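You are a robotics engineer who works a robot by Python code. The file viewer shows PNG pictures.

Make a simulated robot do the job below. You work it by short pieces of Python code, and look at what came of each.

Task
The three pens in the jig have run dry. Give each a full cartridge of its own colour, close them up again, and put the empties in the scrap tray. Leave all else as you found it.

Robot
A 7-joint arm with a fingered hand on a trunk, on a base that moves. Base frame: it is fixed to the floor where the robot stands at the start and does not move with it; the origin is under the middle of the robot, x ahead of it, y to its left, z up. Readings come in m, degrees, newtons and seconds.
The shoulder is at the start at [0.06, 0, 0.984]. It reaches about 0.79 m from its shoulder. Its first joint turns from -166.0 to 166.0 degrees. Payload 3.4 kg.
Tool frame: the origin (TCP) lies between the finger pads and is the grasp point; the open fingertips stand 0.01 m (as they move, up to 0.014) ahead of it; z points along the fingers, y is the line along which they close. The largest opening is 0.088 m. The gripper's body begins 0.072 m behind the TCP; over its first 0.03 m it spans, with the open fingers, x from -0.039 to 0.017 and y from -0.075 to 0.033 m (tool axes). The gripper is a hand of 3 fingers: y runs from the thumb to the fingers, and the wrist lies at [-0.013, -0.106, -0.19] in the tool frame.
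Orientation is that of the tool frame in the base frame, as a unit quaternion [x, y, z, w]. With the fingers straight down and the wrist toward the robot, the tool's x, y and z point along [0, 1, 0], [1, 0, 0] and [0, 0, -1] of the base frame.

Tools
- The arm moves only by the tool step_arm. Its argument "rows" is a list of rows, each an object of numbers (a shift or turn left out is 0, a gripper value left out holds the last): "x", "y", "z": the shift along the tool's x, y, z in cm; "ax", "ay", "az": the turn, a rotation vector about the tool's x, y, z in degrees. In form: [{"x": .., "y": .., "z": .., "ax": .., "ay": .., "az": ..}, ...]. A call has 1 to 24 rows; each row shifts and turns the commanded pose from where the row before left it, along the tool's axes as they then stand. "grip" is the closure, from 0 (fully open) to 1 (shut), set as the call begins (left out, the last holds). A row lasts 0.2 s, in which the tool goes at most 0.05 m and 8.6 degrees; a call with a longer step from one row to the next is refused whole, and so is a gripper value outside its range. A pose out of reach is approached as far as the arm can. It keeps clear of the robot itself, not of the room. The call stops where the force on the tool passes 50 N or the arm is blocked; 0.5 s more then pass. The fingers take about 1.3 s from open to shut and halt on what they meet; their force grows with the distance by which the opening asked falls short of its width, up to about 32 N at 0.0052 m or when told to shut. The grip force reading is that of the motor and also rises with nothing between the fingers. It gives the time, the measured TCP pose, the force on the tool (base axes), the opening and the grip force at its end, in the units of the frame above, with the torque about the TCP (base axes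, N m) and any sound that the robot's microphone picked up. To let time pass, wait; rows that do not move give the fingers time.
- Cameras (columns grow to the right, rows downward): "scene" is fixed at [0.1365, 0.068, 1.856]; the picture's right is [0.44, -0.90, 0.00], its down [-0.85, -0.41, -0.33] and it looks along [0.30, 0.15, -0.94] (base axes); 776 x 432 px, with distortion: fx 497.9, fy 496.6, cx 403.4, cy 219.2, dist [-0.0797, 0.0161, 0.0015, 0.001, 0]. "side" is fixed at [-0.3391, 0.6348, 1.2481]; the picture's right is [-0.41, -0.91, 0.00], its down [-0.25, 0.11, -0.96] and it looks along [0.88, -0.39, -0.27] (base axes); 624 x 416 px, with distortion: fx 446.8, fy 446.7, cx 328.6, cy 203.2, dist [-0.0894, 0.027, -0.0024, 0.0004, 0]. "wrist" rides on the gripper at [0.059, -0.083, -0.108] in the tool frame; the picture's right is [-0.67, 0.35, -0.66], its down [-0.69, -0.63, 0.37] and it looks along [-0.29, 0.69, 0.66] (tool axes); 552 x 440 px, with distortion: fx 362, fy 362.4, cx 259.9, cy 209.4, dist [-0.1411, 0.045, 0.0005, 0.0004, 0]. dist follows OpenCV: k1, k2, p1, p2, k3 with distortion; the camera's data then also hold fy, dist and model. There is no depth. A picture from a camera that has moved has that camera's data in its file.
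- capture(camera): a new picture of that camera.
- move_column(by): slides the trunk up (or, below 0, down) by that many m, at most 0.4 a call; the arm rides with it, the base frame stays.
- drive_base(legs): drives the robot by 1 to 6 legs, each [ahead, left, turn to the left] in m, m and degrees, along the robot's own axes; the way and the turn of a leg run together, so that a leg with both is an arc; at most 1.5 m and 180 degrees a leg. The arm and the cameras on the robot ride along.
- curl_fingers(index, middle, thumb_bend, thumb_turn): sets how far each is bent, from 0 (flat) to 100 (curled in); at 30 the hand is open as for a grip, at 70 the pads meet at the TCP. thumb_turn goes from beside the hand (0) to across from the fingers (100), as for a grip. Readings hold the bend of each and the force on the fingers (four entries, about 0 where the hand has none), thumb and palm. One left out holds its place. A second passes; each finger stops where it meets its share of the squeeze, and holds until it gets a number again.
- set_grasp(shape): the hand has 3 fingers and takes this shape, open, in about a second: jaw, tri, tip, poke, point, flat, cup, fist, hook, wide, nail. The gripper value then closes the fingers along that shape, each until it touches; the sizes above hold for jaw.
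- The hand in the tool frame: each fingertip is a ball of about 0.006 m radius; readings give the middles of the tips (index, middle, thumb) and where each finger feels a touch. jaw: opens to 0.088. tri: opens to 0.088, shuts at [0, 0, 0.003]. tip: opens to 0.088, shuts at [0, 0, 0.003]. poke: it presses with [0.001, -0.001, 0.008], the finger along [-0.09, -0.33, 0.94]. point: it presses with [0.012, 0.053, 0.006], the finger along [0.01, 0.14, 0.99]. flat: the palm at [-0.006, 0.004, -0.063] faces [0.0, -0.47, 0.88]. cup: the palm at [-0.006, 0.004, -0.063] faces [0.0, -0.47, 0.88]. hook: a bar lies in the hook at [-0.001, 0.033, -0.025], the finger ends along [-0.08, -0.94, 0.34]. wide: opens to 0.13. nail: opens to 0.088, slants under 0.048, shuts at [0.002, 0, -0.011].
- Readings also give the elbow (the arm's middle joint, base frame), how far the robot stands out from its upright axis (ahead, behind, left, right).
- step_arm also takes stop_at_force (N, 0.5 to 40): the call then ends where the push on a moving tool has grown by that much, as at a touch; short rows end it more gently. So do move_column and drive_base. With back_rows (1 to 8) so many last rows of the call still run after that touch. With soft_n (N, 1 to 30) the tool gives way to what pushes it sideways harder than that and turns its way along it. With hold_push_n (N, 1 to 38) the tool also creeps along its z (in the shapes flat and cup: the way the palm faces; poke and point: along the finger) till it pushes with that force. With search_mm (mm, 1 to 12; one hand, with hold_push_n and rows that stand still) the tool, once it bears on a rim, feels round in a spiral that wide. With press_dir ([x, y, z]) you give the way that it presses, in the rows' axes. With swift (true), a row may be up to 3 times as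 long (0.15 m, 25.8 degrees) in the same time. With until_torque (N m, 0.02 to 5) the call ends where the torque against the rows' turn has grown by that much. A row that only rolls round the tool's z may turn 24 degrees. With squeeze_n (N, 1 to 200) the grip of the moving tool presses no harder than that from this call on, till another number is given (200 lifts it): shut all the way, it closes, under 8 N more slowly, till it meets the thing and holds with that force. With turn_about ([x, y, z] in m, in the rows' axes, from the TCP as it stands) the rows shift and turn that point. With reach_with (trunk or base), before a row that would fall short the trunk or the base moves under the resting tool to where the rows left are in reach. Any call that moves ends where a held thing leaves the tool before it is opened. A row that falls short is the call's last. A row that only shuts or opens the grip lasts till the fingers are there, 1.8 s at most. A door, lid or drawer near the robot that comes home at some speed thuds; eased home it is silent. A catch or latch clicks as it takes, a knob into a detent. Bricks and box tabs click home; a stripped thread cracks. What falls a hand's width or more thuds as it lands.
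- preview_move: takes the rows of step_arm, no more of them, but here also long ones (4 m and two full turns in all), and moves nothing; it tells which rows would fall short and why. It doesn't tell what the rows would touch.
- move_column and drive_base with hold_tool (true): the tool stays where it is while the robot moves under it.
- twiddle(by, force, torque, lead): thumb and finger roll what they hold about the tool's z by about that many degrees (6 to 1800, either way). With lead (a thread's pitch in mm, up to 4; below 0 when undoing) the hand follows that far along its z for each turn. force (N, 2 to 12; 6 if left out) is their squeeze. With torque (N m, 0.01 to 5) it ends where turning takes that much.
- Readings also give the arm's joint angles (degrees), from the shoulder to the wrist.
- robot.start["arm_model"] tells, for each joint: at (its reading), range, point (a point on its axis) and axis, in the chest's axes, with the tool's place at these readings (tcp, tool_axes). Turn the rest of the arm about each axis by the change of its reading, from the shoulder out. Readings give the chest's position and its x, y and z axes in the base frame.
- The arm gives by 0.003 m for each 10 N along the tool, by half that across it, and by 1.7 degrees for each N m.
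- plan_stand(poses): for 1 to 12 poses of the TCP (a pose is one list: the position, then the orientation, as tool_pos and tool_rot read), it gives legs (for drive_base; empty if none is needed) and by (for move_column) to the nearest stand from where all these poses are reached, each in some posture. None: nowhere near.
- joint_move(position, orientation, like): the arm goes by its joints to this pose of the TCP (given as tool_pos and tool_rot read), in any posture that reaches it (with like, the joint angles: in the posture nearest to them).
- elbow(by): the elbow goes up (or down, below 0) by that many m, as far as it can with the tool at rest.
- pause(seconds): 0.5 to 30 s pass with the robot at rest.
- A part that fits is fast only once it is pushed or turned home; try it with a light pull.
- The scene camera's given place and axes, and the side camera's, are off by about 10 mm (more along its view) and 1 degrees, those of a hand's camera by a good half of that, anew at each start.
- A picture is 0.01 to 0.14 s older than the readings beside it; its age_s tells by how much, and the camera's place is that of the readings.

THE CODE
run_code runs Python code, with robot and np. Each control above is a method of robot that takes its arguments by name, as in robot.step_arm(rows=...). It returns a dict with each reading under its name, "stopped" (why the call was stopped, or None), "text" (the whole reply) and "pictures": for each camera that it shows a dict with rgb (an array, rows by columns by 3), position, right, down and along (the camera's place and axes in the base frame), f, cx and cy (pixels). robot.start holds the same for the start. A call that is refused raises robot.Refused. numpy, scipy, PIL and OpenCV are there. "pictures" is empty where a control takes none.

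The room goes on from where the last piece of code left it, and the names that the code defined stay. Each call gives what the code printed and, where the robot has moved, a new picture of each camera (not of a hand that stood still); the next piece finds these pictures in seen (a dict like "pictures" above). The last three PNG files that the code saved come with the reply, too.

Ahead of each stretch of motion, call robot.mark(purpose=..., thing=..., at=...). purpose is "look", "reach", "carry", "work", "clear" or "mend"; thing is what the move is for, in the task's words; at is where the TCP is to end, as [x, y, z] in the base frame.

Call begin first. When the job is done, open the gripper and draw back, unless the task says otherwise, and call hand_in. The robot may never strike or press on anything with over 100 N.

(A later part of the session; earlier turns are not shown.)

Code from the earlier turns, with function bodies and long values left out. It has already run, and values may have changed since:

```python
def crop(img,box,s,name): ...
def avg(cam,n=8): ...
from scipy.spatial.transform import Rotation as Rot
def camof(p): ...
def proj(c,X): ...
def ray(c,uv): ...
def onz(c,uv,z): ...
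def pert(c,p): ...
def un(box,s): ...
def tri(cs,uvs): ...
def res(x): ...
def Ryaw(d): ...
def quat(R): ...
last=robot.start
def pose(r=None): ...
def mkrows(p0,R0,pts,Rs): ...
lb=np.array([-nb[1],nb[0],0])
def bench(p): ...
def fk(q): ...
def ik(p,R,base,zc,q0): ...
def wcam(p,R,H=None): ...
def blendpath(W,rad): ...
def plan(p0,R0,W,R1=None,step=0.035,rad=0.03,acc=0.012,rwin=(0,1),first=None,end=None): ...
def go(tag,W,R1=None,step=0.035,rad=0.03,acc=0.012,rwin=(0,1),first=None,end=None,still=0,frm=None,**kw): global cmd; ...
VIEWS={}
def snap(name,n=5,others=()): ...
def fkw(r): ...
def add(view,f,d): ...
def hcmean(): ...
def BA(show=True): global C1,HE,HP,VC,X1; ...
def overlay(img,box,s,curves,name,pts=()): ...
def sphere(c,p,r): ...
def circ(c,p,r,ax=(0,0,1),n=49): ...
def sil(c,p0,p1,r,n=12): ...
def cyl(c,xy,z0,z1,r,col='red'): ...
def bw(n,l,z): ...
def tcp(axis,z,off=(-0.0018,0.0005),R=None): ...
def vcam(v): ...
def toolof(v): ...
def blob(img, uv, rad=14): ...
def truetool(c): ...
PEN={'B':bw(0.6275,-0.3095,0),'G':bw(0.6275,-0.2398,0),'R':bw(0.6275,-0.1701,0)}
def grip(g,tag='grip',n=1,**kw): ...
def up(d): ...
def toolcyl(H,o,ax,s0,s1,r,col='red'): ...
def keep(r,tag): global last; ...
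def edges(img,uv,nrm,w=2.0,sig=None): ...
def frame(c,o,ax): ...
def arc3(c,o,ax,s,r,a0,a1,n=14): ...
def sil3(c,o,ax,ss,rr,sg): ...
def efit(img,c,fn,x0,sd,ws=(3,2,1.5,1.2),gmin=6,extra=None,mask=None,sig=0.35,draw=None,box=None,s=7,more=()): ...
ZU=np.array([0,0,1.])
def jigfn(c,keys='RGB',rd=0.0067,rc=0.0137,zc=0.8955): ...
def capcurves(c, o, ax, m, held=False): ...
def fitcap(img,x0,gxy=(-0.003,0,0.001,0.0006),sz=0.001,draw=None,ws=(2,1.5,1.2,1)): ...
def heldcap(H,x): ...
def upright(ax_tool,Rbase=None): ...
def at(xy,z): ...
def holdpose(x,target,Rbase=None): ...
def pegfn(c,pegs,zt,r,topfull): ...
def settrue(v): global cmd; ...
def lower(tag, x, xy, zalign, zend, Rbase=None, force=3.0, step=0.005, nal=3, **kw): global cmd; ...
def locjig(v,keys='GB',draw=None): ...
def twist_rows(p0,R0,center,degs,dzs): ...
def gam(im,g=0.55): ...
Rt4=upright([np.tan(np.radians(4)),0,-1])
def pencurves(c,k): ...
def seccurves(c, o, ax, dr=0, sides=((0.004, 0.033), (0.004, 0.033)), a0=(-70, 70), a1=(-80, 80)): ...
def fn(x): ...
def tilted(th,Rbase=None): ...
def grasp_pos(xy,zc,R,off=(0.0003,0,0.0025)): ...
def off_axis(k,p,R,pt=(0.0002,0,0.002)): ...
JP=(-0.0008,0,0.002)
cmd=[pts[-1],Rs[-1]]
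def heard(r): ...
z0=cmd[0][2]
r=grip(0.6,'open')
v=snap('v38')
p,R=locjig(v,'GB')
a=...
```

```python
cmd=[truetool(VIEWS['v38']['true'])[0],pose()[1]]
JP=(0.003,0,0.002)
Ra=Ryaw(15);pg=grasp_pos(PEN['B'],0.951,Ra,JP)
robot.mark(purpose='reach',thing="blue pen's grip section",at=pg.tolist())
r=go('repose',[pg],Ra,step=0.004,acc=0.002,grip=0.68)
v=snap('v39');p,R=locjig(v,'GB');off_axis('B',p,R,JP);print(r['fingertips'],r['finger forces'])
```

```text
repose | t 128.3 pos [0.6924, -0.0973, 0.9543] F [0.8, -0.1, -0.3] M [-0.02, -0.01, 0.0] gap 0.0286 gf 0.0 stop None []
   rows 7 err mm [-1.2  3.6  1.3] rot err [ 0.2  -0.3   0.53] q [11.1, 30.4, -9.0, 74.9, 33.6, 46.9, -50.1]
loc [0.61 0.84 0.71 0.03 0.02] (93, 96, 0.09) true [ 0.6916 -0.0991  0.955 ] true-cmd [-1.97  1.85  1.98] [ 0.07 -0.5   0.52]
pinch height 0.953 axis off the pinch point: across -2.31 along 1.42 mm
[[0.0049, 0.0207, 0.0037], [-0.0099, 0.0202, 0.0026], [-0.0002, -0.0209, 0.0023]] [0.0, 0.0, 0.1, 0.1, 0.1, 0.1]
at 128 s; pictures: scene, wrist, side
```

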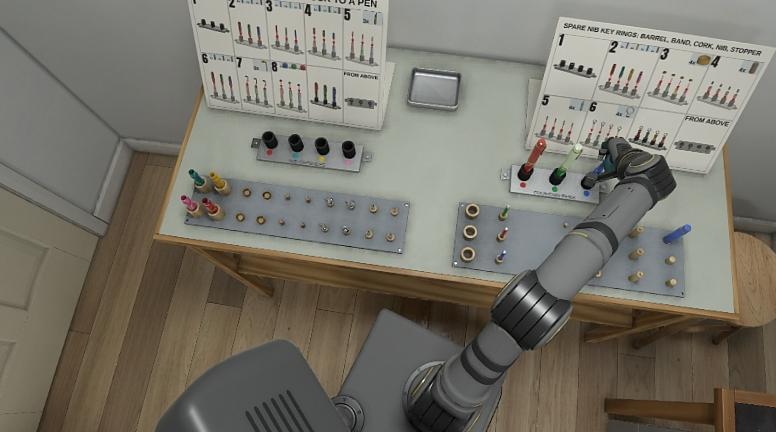

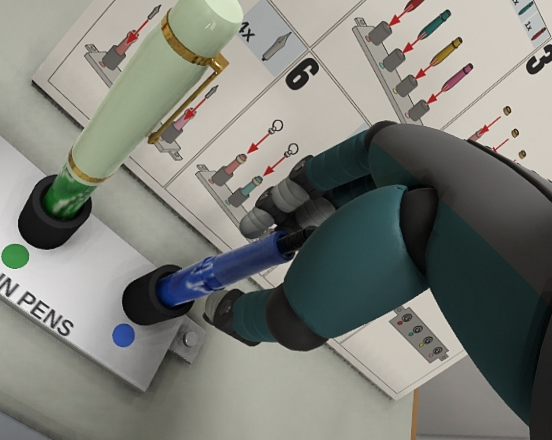

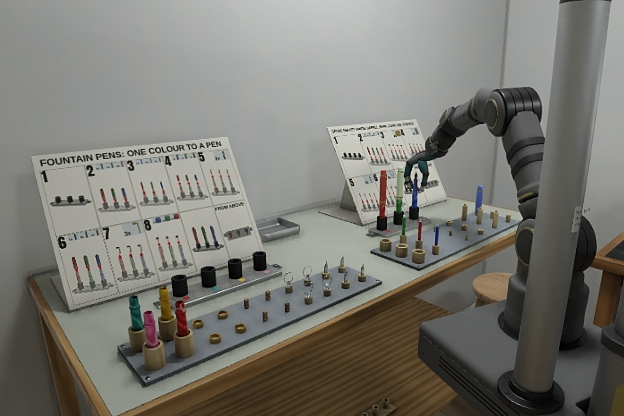

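```python
cmd=[truetool(VIEWS['v39']['true'])[0],Rot.from_rotvec(np.radians([0.1,-0.4,0.5])).as_matrix()@cmd[1]]
r=go('adjust',[pg],Ra,step=0.003,acc=0.003,grip=0.76)
v=snap('v40');p,R=locjig(v,'GB');off_axis('B',p,R,JP);print(r['fingertips'],r['finger forces'])
```

```text
adjust | t 129.2 pos [0.6944, -0.1008, 0.952] F [-0.2, -1.3, 0.5] M [-0.01, 0.0, 0.02] gap 0.0198 gf 0.0 stop None []
   rows 2 err mm [ 0.8  0.1 -1. ] rot err [-0.    0.    0.02] q [10.9, 31.2, -9.4, 73.9, 33.0, 47.2, -49.2]
loc [ 1.18 -0.04 -0.82  0.04  0.04] (89, 96, 0.12) true [ 0.6933 -0.1013  0.9533] true-cmd [-0.26 -0.39  0.28] [-0.19 -0.03  0.14]
pinch height 0.9513 axis off the pinch point: across 0.31 along 0.36 mm
[[0.0055, 0.0122, 0.0014], [-0.0097, 0.0144, 0.0023], [0.0, -0.0107, 0.0015]] [1.0, 0.1, 0.0, 0.0, 1.9, 0.0]
at 129 s; pictures: scene, wrist, side
```

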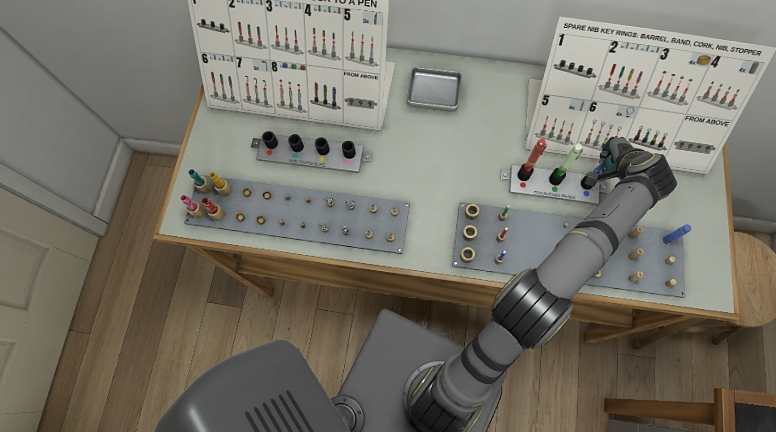

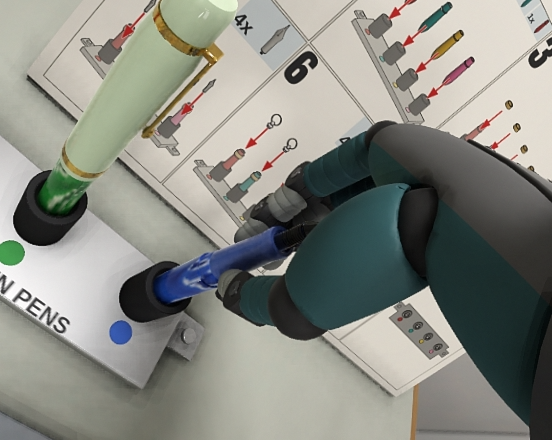

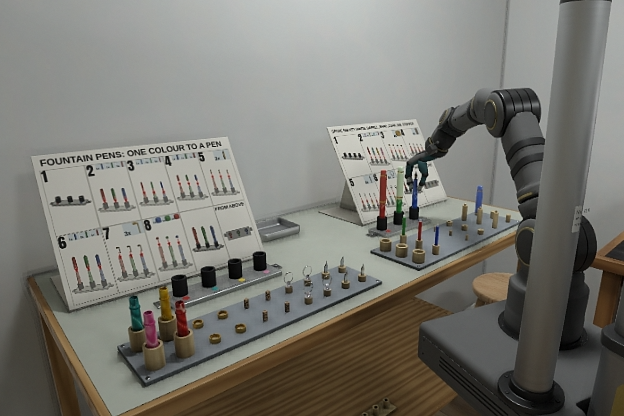

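```python
robot.mark(purpose='work',thing="blue pen's grip section",at=cmd[0].tolist())
r=keep(robot.step_arm(rows=[dict(x=0)]*9,grip=1,squeeze_n=32),'grip');print(r['fingertips'],r['finger forces'],r.get('touch'),r['bend'])
for i in range(2):
    r=keep(robot.pause(seconds=0.5),'pause');print('   ',r['finger forces'],r['fingertips'])
v=snap('v41');p,R=locjig(v,'GB');off_axis('B',p,R,JP)
crop(np.vstack([gam(VIEWS[k]['img'][200:310,150:330],.7) for k in('v40','v41')]),(0,0,180,220),6,'a.png')
```

```text
grip | t 132.4 pos [0.6957, -0.1024, 0.9535] F [-1.5, -4.1, 1.4] M [0.02, -0.02, 0.04] gap 0.0014 gf 31.5 stop None ['mean force: [-1.11, -2.32, 0.12]']
[[0.0053, 0.01, 0.003], [-0.0094, -0.0063, 0.0002], [-0.0004, -0.0058, 0.0008]] [19.0, 0.1, 0.0, 0.0, 29.2, 0.0] [[0.005, 0.0064, 0.0027], None, [-0.0005, -0.0044, 0.0014]] [68.0, 74.0, 67.0, 100.0]
pause | t 132.9 pos [0.6957, -0.1024, 0.9535] F [-1.1, -4.4, 0.5] M [0.02, -0.04, -0.03] gap 0.0014 gf 31.4 stop None ['mean force: [-1.05, -4.31, 0.75]']
    [19.0, 0.1, 0.1, 0.1, 29.2, 0.0] [[0.0053, 0.01, 0.003], [-0.0094, -0.0063, 0.0002], [-0.0004, -0.0058, 0.0008]]
pause | t 133.4 pos [0.6955, -0.1026, 0.9538] F [-1.9, -4.4, 1.3] M [0.01, -0.02, 0.0] gap 0.0 gf 32.1 stop None ['mean force: [-1.35, -4.49, 1.36]']
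    [19.6, 0.0, 0.0, 0.0, 29.3, 0.1] [[0.0053, 0.01, 0.003], [-0.0094, -0.0063, 0.0002], [-0.0004, -0.0058, 0.0008]]
loc [ 1.23  1.2  -0.67  0.03  0.04] (87, 96, 0.08) true [ 0.6931 -0.1036  0.9538] true-cmd [-0.42 -2.68  0.75] [-0.23 -0.03 -0.03]
pinch height 0.9517 axis off the pinch point: across 2.49 along 1.09 mm
at 133 s; pictures: scene, wrist, side, a.png
```

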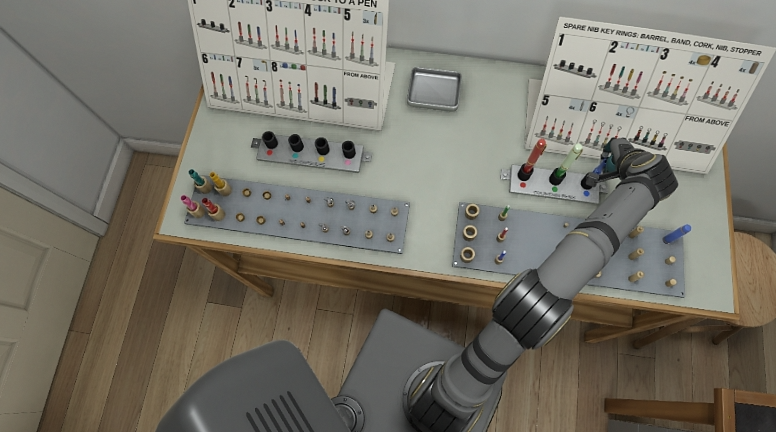

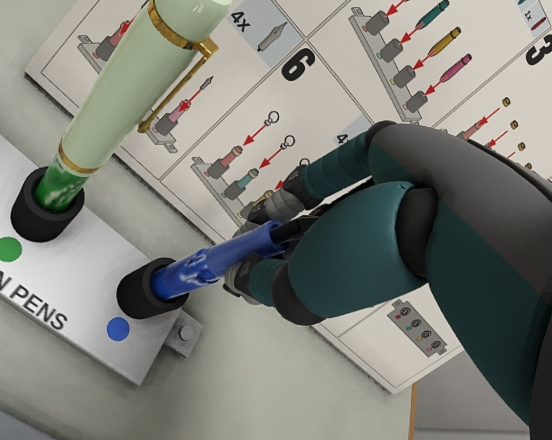

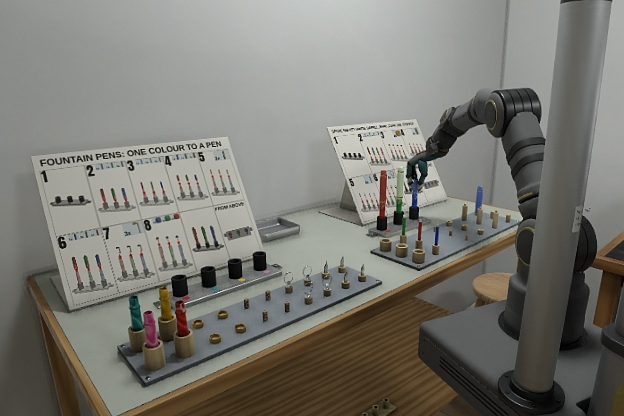

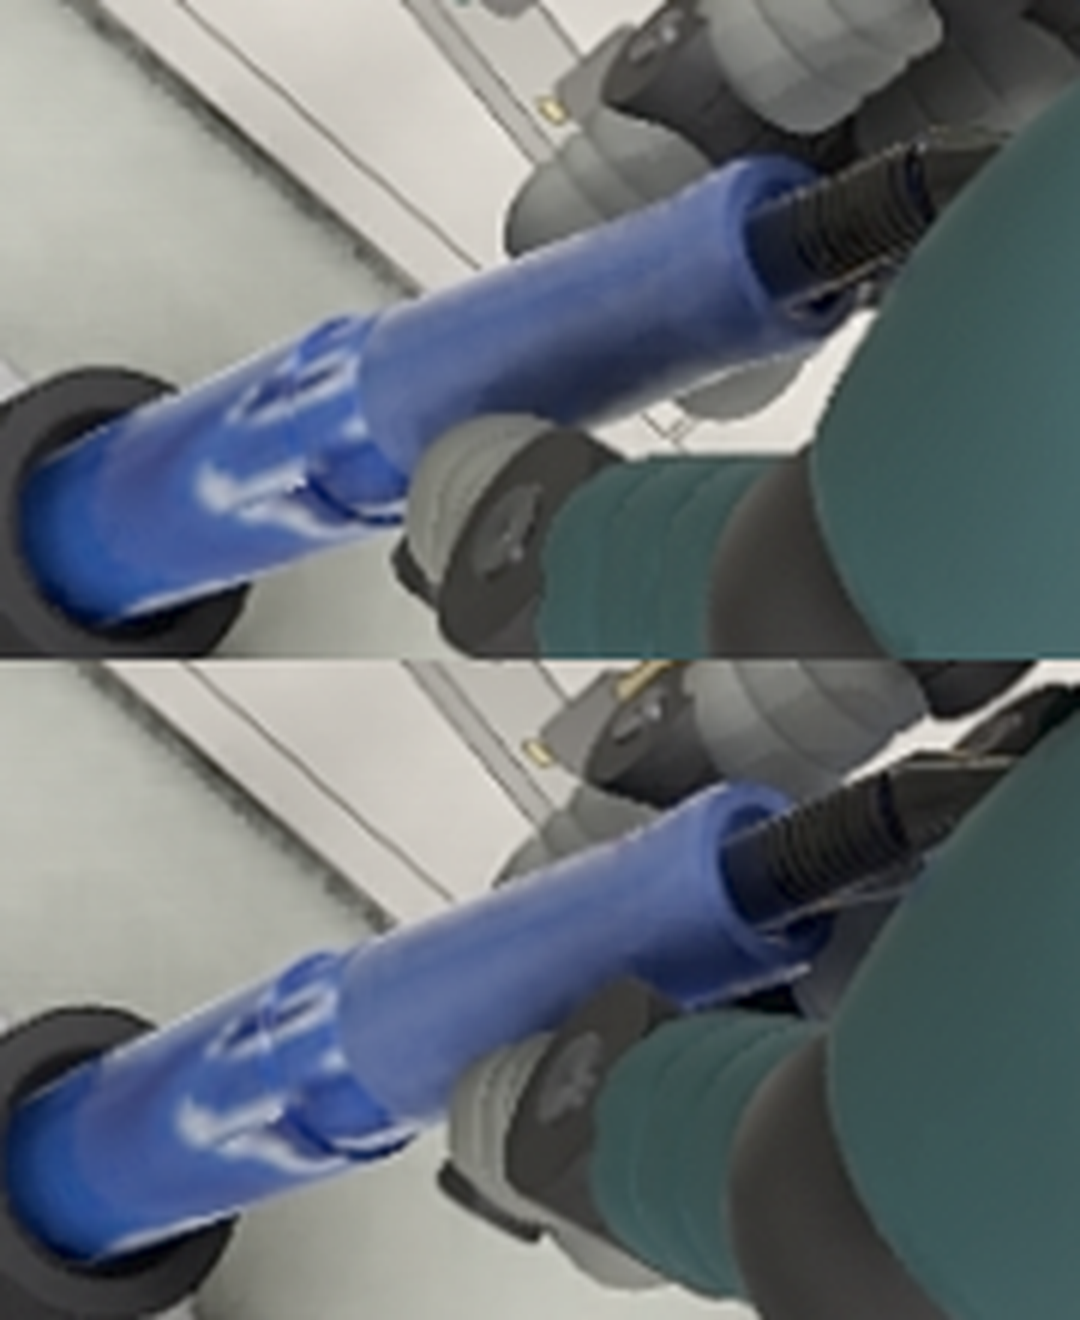

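```python
robot.mark(purpose='mend',thing="blue pen's grip section",at=at(PEN['B'],0.968).tolist())
r=grip(0.6,'open')
pg=grasp_pos(PEN['B'],0.9645,Rt4,(0.0002,0,0.0025))
r=go('rise',[at(pg,1.018)],Rt4,step=0.02,acc=0.008)
r=keep(robot.set_grasp(shape='tip'),'tip');print(r['fingertips'],r['finger forces'])
v=snap('v42');p,R=locjig(v,'GB');settrue(v)
robot.mark(purpose='reach',thing="blue pen's grip section",at=pg.tolist())
r=go('down',[pg],step=0.012,acc=0.005,grip=0.7)
JP=(0.0002,0,0.0025)
v=snap('v43');p,R=locjig(v,'GB');off_axis('B',p,R,JP);print(r['fingertips'],r['finger forces'])
overlay(gam(v['img'],.7),(130,200,320,340),7,pencurves(v['true'],'B'),'a.png')
```

```text
open | t 135.6 pos [0.6957, -0.1026, 0.9539] F [0.7, -0.3, 0.4] M [-0.01, 0.01, 0.02] gap 0.0372 gf 0.1 stop None ['mean force: [3.31, -3.25, -0.2]']
   tips [[0.0051, 0.024, 0.003], [-0.0086, 0.0228, 0.0039], [0.0005, -0.0252, 0.0023]] ff [0.1, 0.0, 0.0, 0.0, 0.1, 0.0]
rise | t 137.0 pos [0.6924, -0.0966, 1.0187] F [-0.6, -0.5, -0.2] M [-0.01, 0.01, 0.01] gap 0.0371 gf 0.0 stop None []
   rows 5 err mm [-0.5  1.8  0.7] rot err [-0.18  0.24 -0.12] q [13.6, 33.1, -8.9, 59.1, 33.1, 63.0, -45.2]
tip | t 137.9 pos [0.6924, -0.0966, 1.0184] F [0.0, -0.9, 0.3] M [0.03, 0.0, 0.02] gap 0.0826 gf 0.0 stop None []
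[[-0.0007, 0.0488, 0.0022], [-0.0074, -0.003, -0.0355], [0.0002, -0.049, 0.0001]] [0.0, 0.0, 0.0, 0.0, 0.1, 0.1]
loc [ 0.4   0.46 -0.81 -0.03  0.  ] (96, 96, 0.06) true [ 0.6918 -0.0983  1.018 ] true-cmd [-1.14  0.07  0.03] [-0.09  0.24 -0.12]
down | t 139.7 pos [0.697, -0.098, 0.9665] F [0.0, -0.9, -0.9] M [0.04, 0.01, -0.01] gap 0.0255 gf 0.0 stop None []
   rows 6 err mm [ 4.1  0.4 -0.5] rot err [-0.11  0.33 -0.12] q [14.2, 33.8, -7.3, 67.4, 34.9, 54.9, -50.2]
loc [0.75 0.2  0.05 0.01 0.01] (96, 96, 0.06) true [ 0.6938 -0.0987  0.9668] true-cmd [ 0.93 -0.35 -0.22] [-0.07  0.17 -0.14]
pinch height 0.9643 axis off the pinch point: across 0.63 along -0.77 mm
[[-0.0007, 0.0194, 0.0032], [-0.0082, -0.003, -0.0402], [-0.0002, -0.0191, 0.0023]] [0.1, 0.0, 0.1, 0.0, 0.0, 0.0]
at 140 s; pictures: scene, wrist, side, a.png
```

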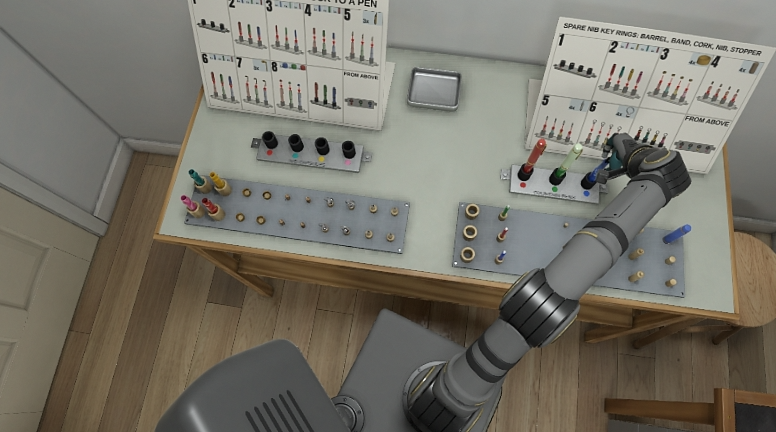

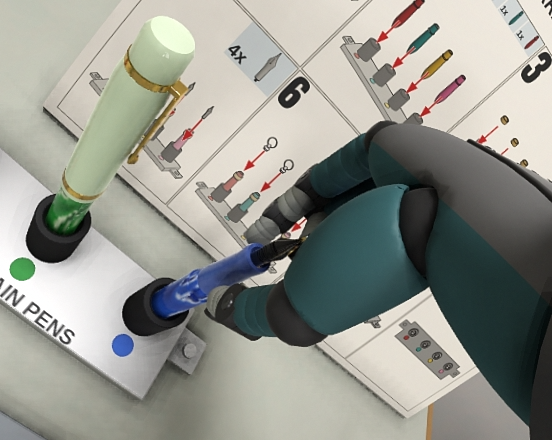

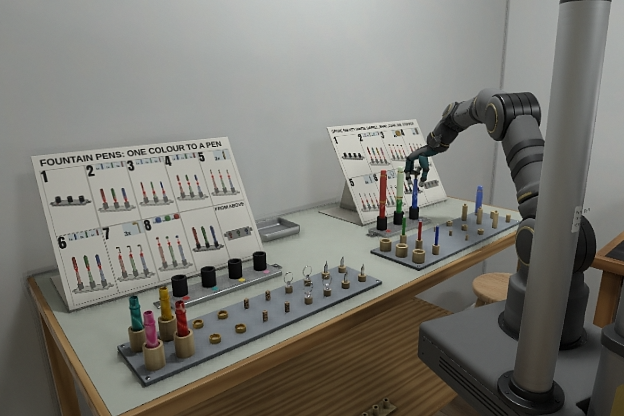

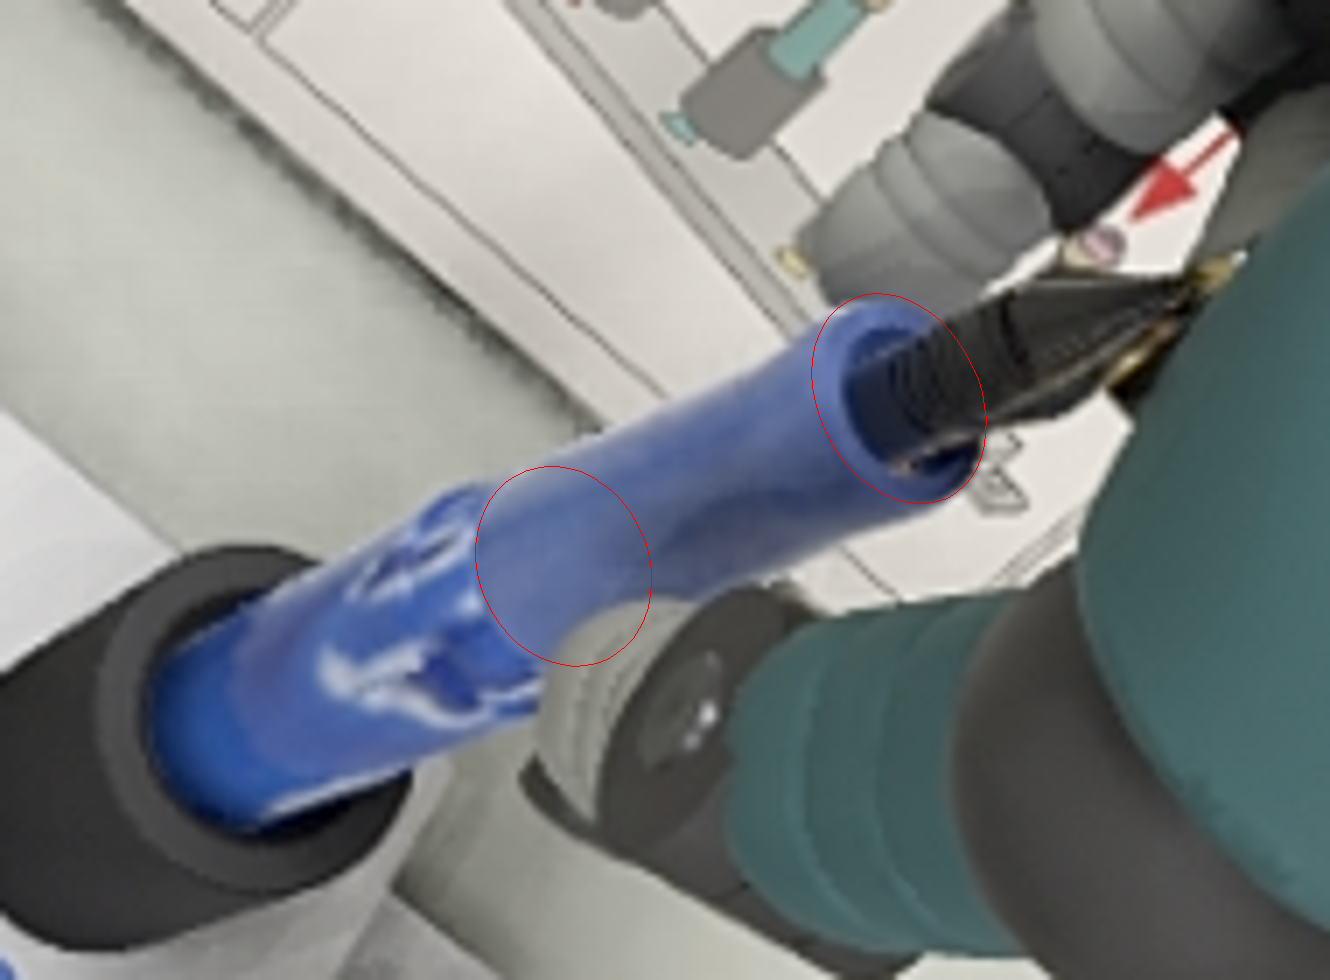

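```python
r=grip(1,squeeze_n=28,n=2);print(r.get('touch'))
v=snap('v44');p,R=locjig(v,'GB');d=off_axis('B',p,R,JP);z0=p[2]
robot.mark(purpose='work',thing="blue pen's grip section",at=up(0.016).tolist())
if abs(d@lb)<0.0016:
    r=go('pull1',[up(0.009)],step=0.0015,acc=0.0015,still=3);print('   ',r['finger forces'],r['fingertips'],r.get('touch'))
    for i in range(3):
        v=snap('v45_%d'%i,n=3);p,R=locjig(v,'GB');d=off_axis('B',p,R,JP)
        if heard(r) or r['stopped'] or r['wrist_force'][2]<-17.5 or abs(d@lb)>0.0025: break
        r=go('pull+',[up(0.0015)],step=0.0005,acc=0.0005,still=4);print('   ',r['finger forces'],r['fingertips'],r.get('touch'))
v=snap('v46');p,R=locjig(v,'GB');d=off_axis('B',p,R,JP)
overlay(gam(v['img'],.7),(130,200,320,340),7,pencurves(v['true'],'B'),'a.png')
```

```text
grip | t 141.6 pos [0.6966, -0.0987, 0.9661] F [1.3, -1.8, 0.0] M [-0.01, -0.02, -0.05] gap 0.0058 gf 28.3 stop None ['mean force: [0.47, -0.53, 0.24]']
   tips [[0.0009, 0.0063, 0.0038], [-0.0072, -0.0032, -0.0446], [-0.0013, -0.0097, 0.0016]] ff [25.9, 0.1, 0.1, 0.0, 24.7, 0.0]
[[0.0023, 0.005, 0.0025], None, [-0.0001, -0.0067, 0.0025]]
loc [ 1.82  1.73 -0.9   0.02  0.01] (96, 96, 0.05) true [ 0.6944 -0.0995  0.9664] true-cmd [ 1.56 -1.07 -0.57] [-0.21  0.21 -0.21]
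pinch height 0.9639 axis off the pinch point: across 1.50 along -1.14 mm
pull1 | t 143.7 pos [0.696, -0.0991, 0.9691] F [-0.2, -2.2, -15.2] M [-0.03, -0.01, 0.01] gap 0.0054 gf 28.1 stop None ['mean force: [0.27, -2.11, -14.46]']
   rows 10 err mm [ 3.1 -0.7 -6.9] rot err [-0.02  0.26 -0.12] q [14.2, 33.6, -7.4, 67.0, 34.7, 55.5, -49.8]
    [23.1, 0.1, 0.0, 0.1, 23.3, 0.0] [[0.0009, 0.0063, 0.0038], [-0.0064, -0.0009, -0.0492], [-0.0013, -0.0097, 0.0016]] [[0.001, 0.0033, 0.0032], None, [-0.0002, -0.0067, 0.0022]]
loc [-0.13  0.51 -1.26  0.01  0.01] (96, 96, 0.08) true [ 0.6947 -0.0997  0.9692] true-cmd [ 1.78 -1.35 -6.8 ] [-0.08  0.36 -0.06]
pinch height 0.9667 axis off the pinch point: across 1.84 along -1.25 mm
pull+ | t 144.7 pos [0.6974, -0.0977, 0.9765] F [4.5, 0.1, -2.0] M [0.01, -0.01, -0.01] gap 0.0029 gf 28.4 stop stopped in row 3: the held thing left the tool; the commanded pose is now the measured one ['heard: pop']
   rows 7 err mm [ 4.5  0.7 -1. ] rot err [-0.1  -0.24 -0.14] q [14.2, 33.7, -7.4, 65.7, 34.6, 56.1, -49.3]
    [0.0, 0.0, 0.0, 0.0, 0.0, 0.0] [[0.0043, 0.0004, 0.0005], [-0.0066, -0.0033, -0.0416], [-0.0027, 0.0045, -0.0018]] None
loc [1.27 1.32 0.31 0.01 0.02] (90, 96, 0.07) true [ 0.6975 -0.099   0.9778] true-cmd [ 0.07 -1.3   1.27] [-0.16 -0.18  0.01]
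pinch height 0.9753 axis off the pinch point: across 2.02 along -4.17 mm
loc [ 0.05  1.1  -1.16  0.01  0.02] (90, 96, 0.06) true [ 0.698  -0.0988  0.9788] true-cmd [ 0.57 -1.08  2.3 ] [-0.05 -0.    0.08]
pinch height 0.9763 axis off the pinch point: across 1.97 along -4.71 mm
at 148 s; pictures: scene, wrist, side, a.png
```

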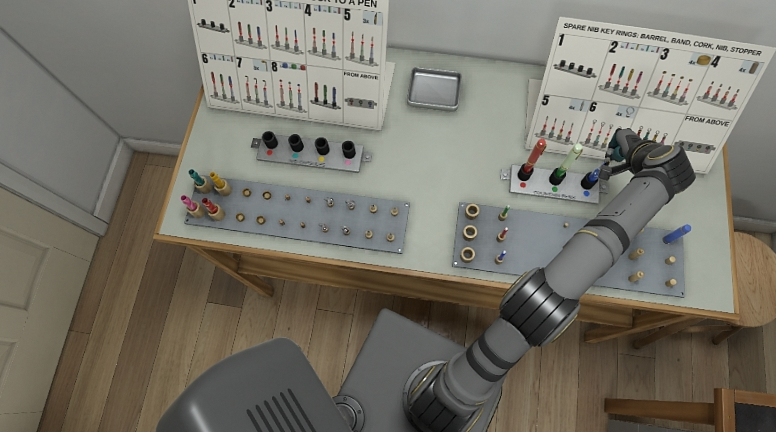

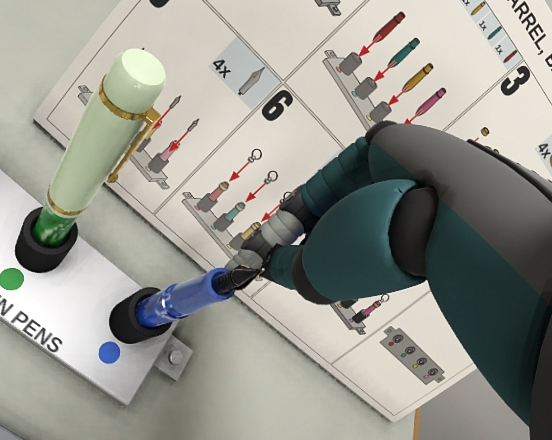

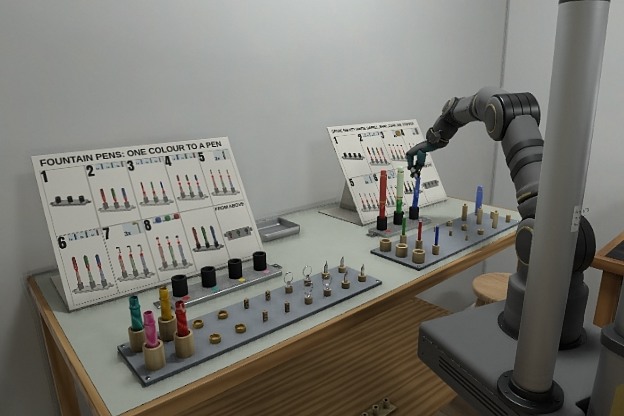

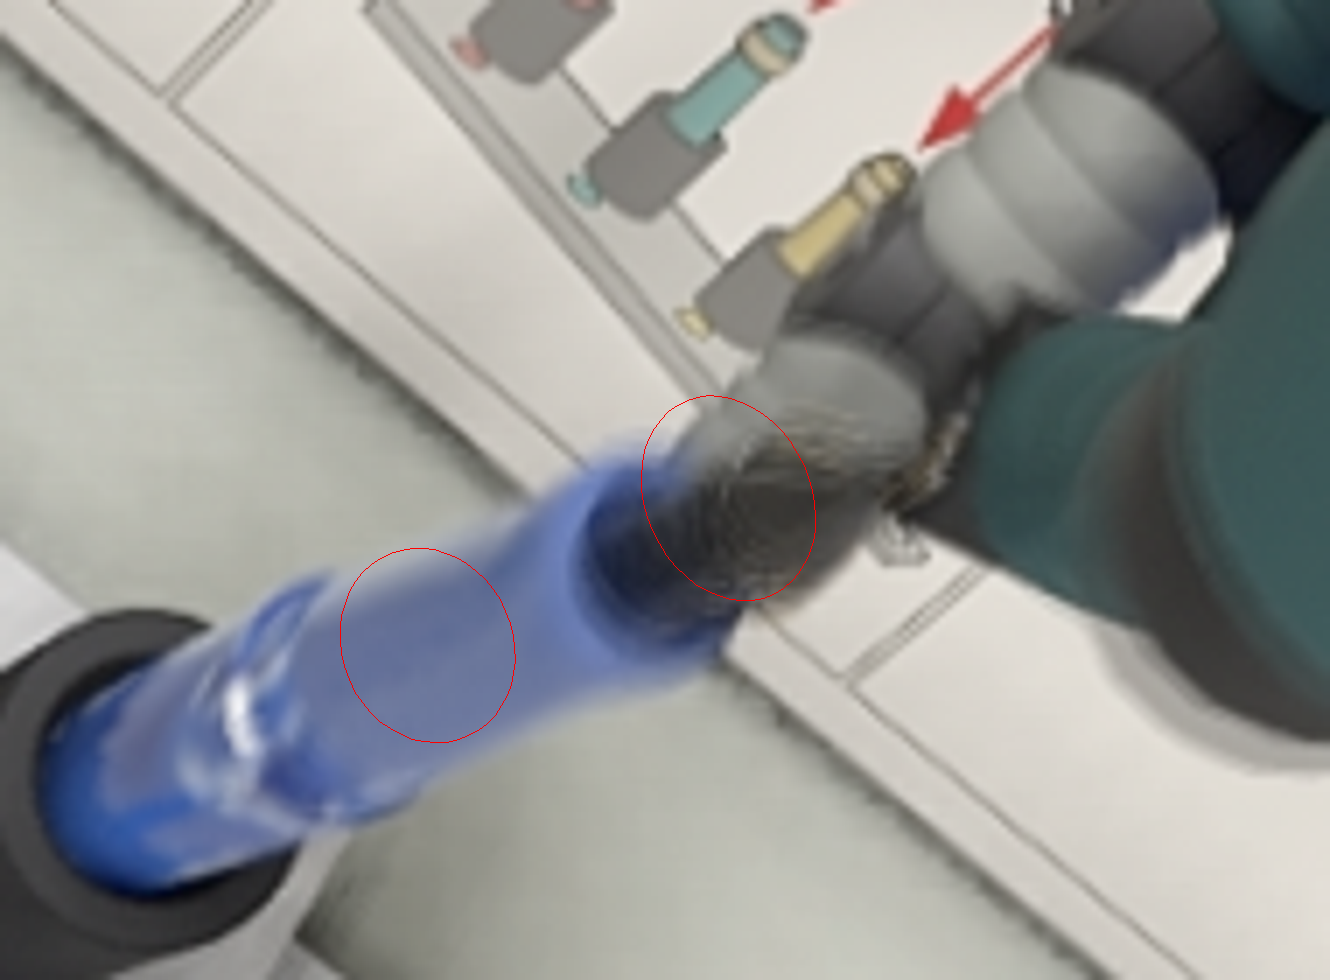

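```python
for k in('v43','v44','v45_0'):
    v=VIEWS[k];c=v['true']
    def fn(x): return seccurves(c,at(PEN['B'],0.941)+x[:3],ZU,x[3],sides=((0.004,0.033),(0.022,0.033)) if k=='v43' else ((0.004,0.033),(0.030,0.033)),a0=(-70,30))
    x,err,q=efit(v['img'],c,fn,[0,0,0,0],[.0002,.0002,.002,.0002],ws=(2,1.5,1.2));print(k,x*1000,q,truetool(c)[0])
crop(np.vstack([gam(VIEWS[k]['img'][200:310,170:330],.7) for k in('v44','v45_0')]),(0,0,160,220),7,'a.png')
v=snap('v47',n=2,others=('side',));crop(v['side'],(385,130,445,230),10,'b.png');crop(gam(v['img'],.7),(100,200,330,370),6,'c.png')
```

```text
v43 [-0.3559 -0.1869  0.0892  0.0084] (54, 54, 0.16) [ 0.6938 -0.0987  0.9668]
v44 [-0.1663  0.3815 -0.0526 -0.1587] (50, 50, 0.31) [ 0.6944 -0.0995  0.9664]
v45_0 [-0.2427  0.117   0.0727 -0.1252] (45, 50, 0.22) [ 0.6947 -0.0997  0.9692]
at 152 s; pictures: a.png, b.png, c.png
```

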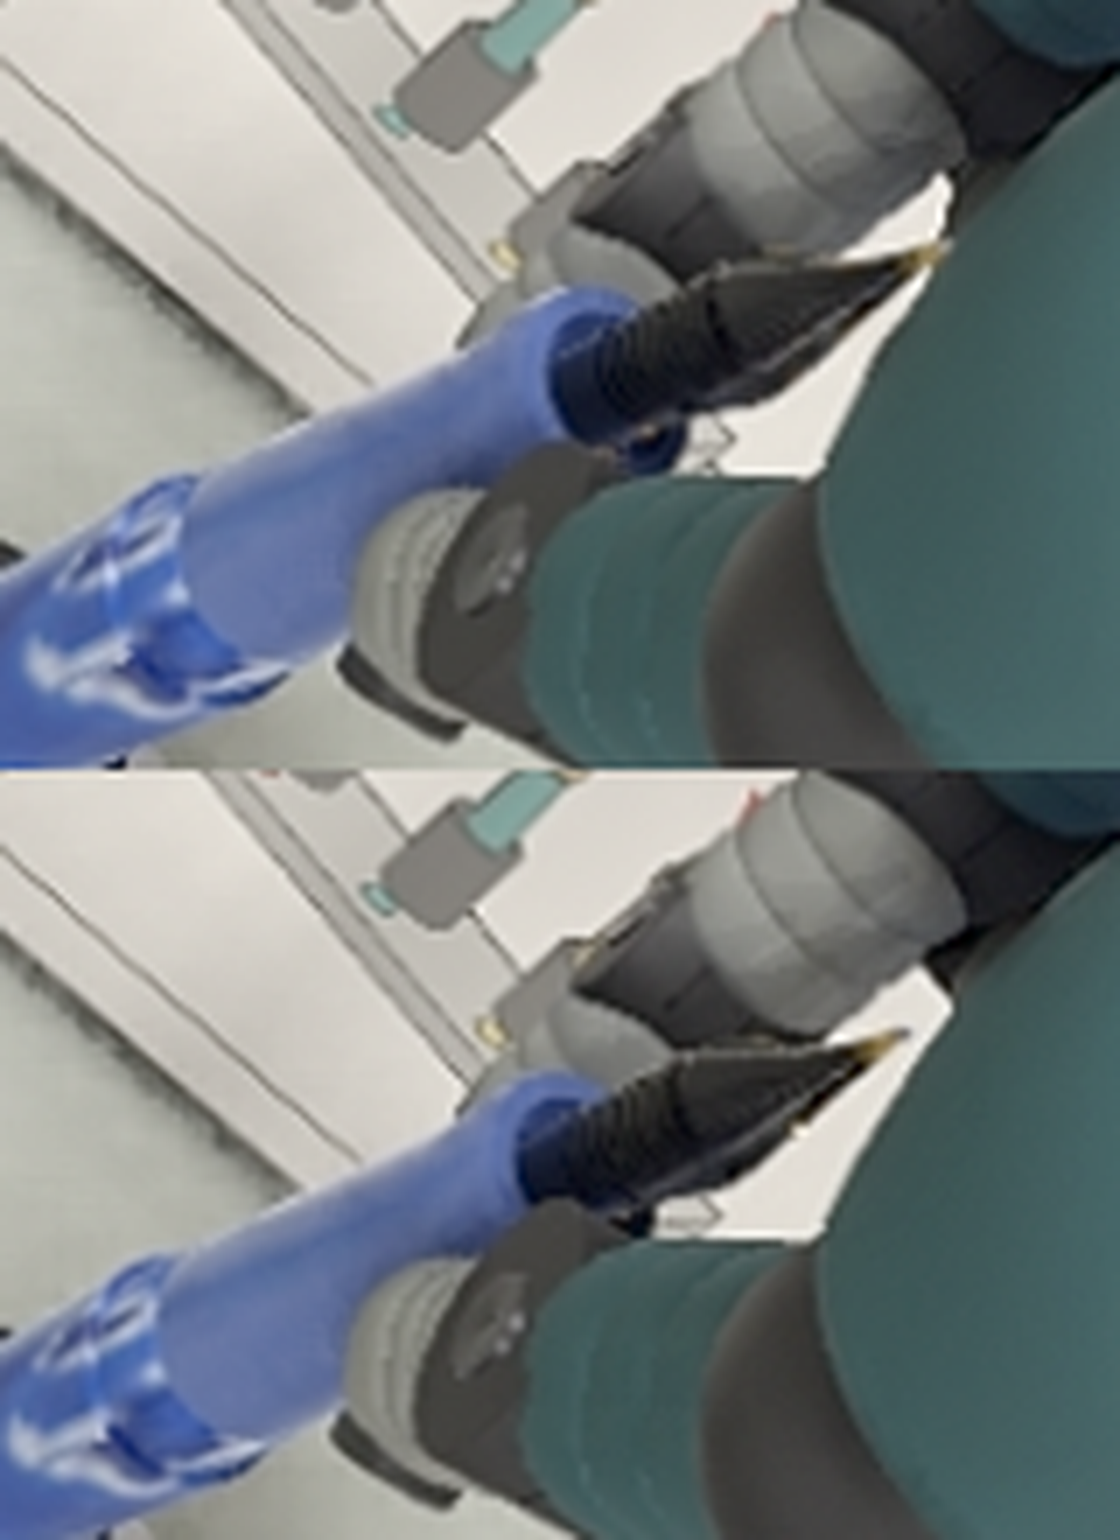

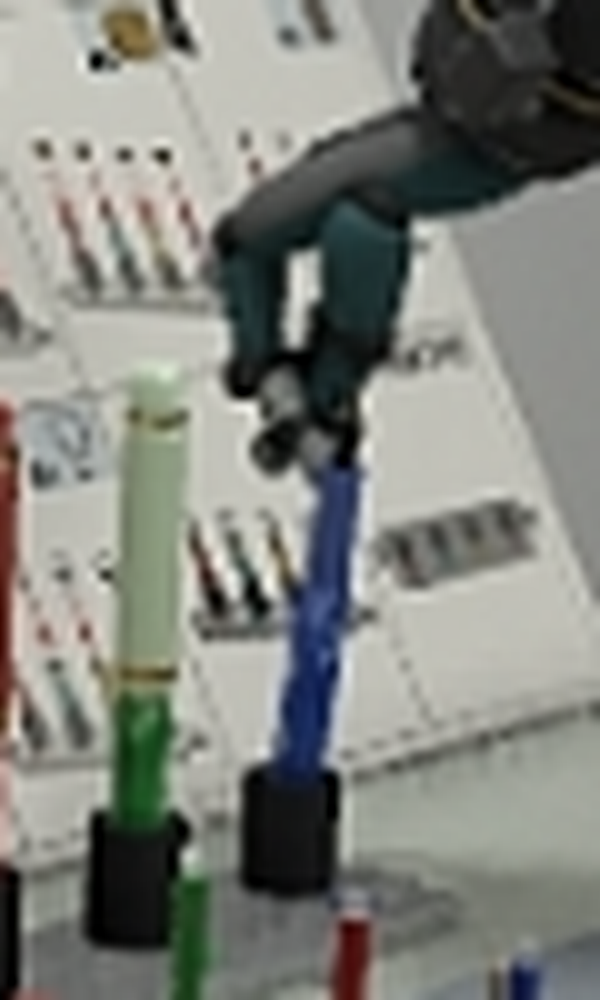

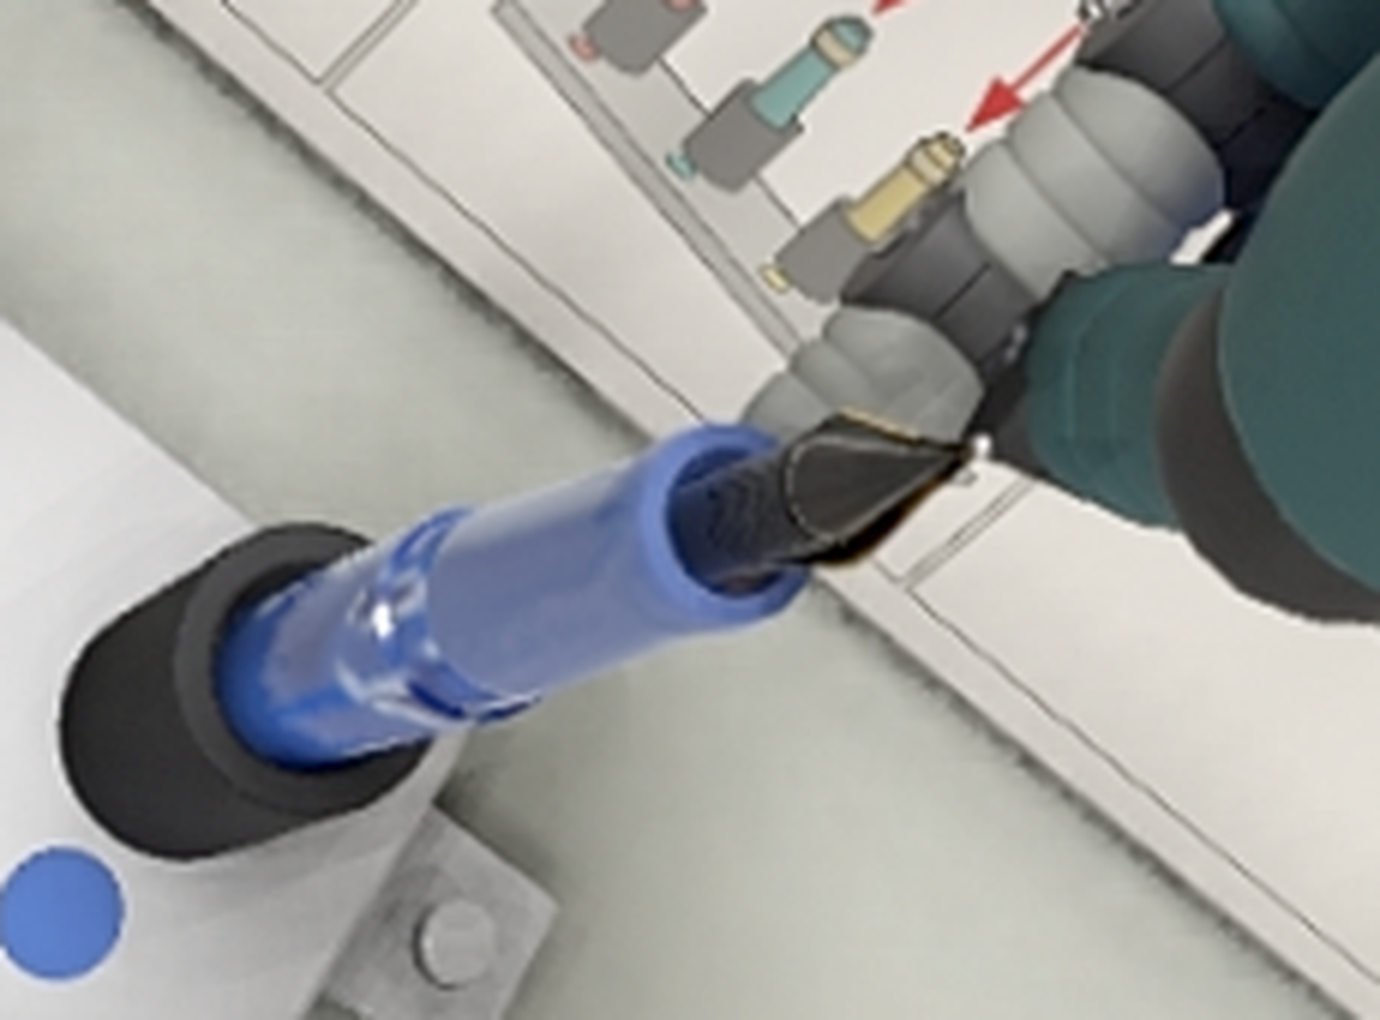

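```python
v=snap('c1',5,others=('side','scene'))
from PIL import Image
Image.fromarray(np.clip(v['img'],0,255).astype('uint8')).resize((1104,880),Image.LANCZOS).save('w.png')
Image.fromarray(np.clip(v['side'],0,255).astype('uint8')).resize((1248,832),Image.LANCZOS).save('s.png')
Image.fromarray(np.clip(v['scene'],0,255).astype('uint8')).resize((1552,864),Image.LANCZOS).save('sc.png')
print(last['text'])
```

```text
clock: 144.7
tool_pos: [0.6974, -0.0977, 0.9765]
tool_rot: [0.587, 0.809, 0.021, -0.026]
wrist_force: [4.5, 0.1, -2.0]
moment: [0.01, -0.01, -0.01]
finger_gap: 0.0029
grasp_force: 28.4
shape: tip
bend: [73.0, 95.0, 77.0, 100.0]
finger forces: [0.0, 0.0, 0.0, 0.0, 0.0, 0.0]
fingertips: [[0.0043, 0.0004, 0.0005], [-0.0066, -0.0033, -0.0416], [-0.0027, 0.0045, -0.0018]]
joint angles: [14.2, 33.7, -7.4, 65.7, 34.6, 56.1, -49.3]
elbow: [0.3104, -0.0498, 1.1804]
joints allow a turn about the tool's z of: [100.0, -30.0]
trunk travel left (down, up): [-0.457, 0.133]
robot x, y, heading: [0.0863, 0.0006, 0.1]
stands out: [0.653, 0.246, 0.238, 0.238]
chest position: [0.0845, -0.0002, 0.982]
chest axes: [[1.0, 0.0019, -0.0004], [-0.0019, 1.0, -0.0001], [0.0004, 0.0001, 1.0]]
heard: pop
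stopped in row 3: the held thing left the tool; the commanded pose is now the measured one
at 152 s; pictures: w.png, s.png, sc.png
```

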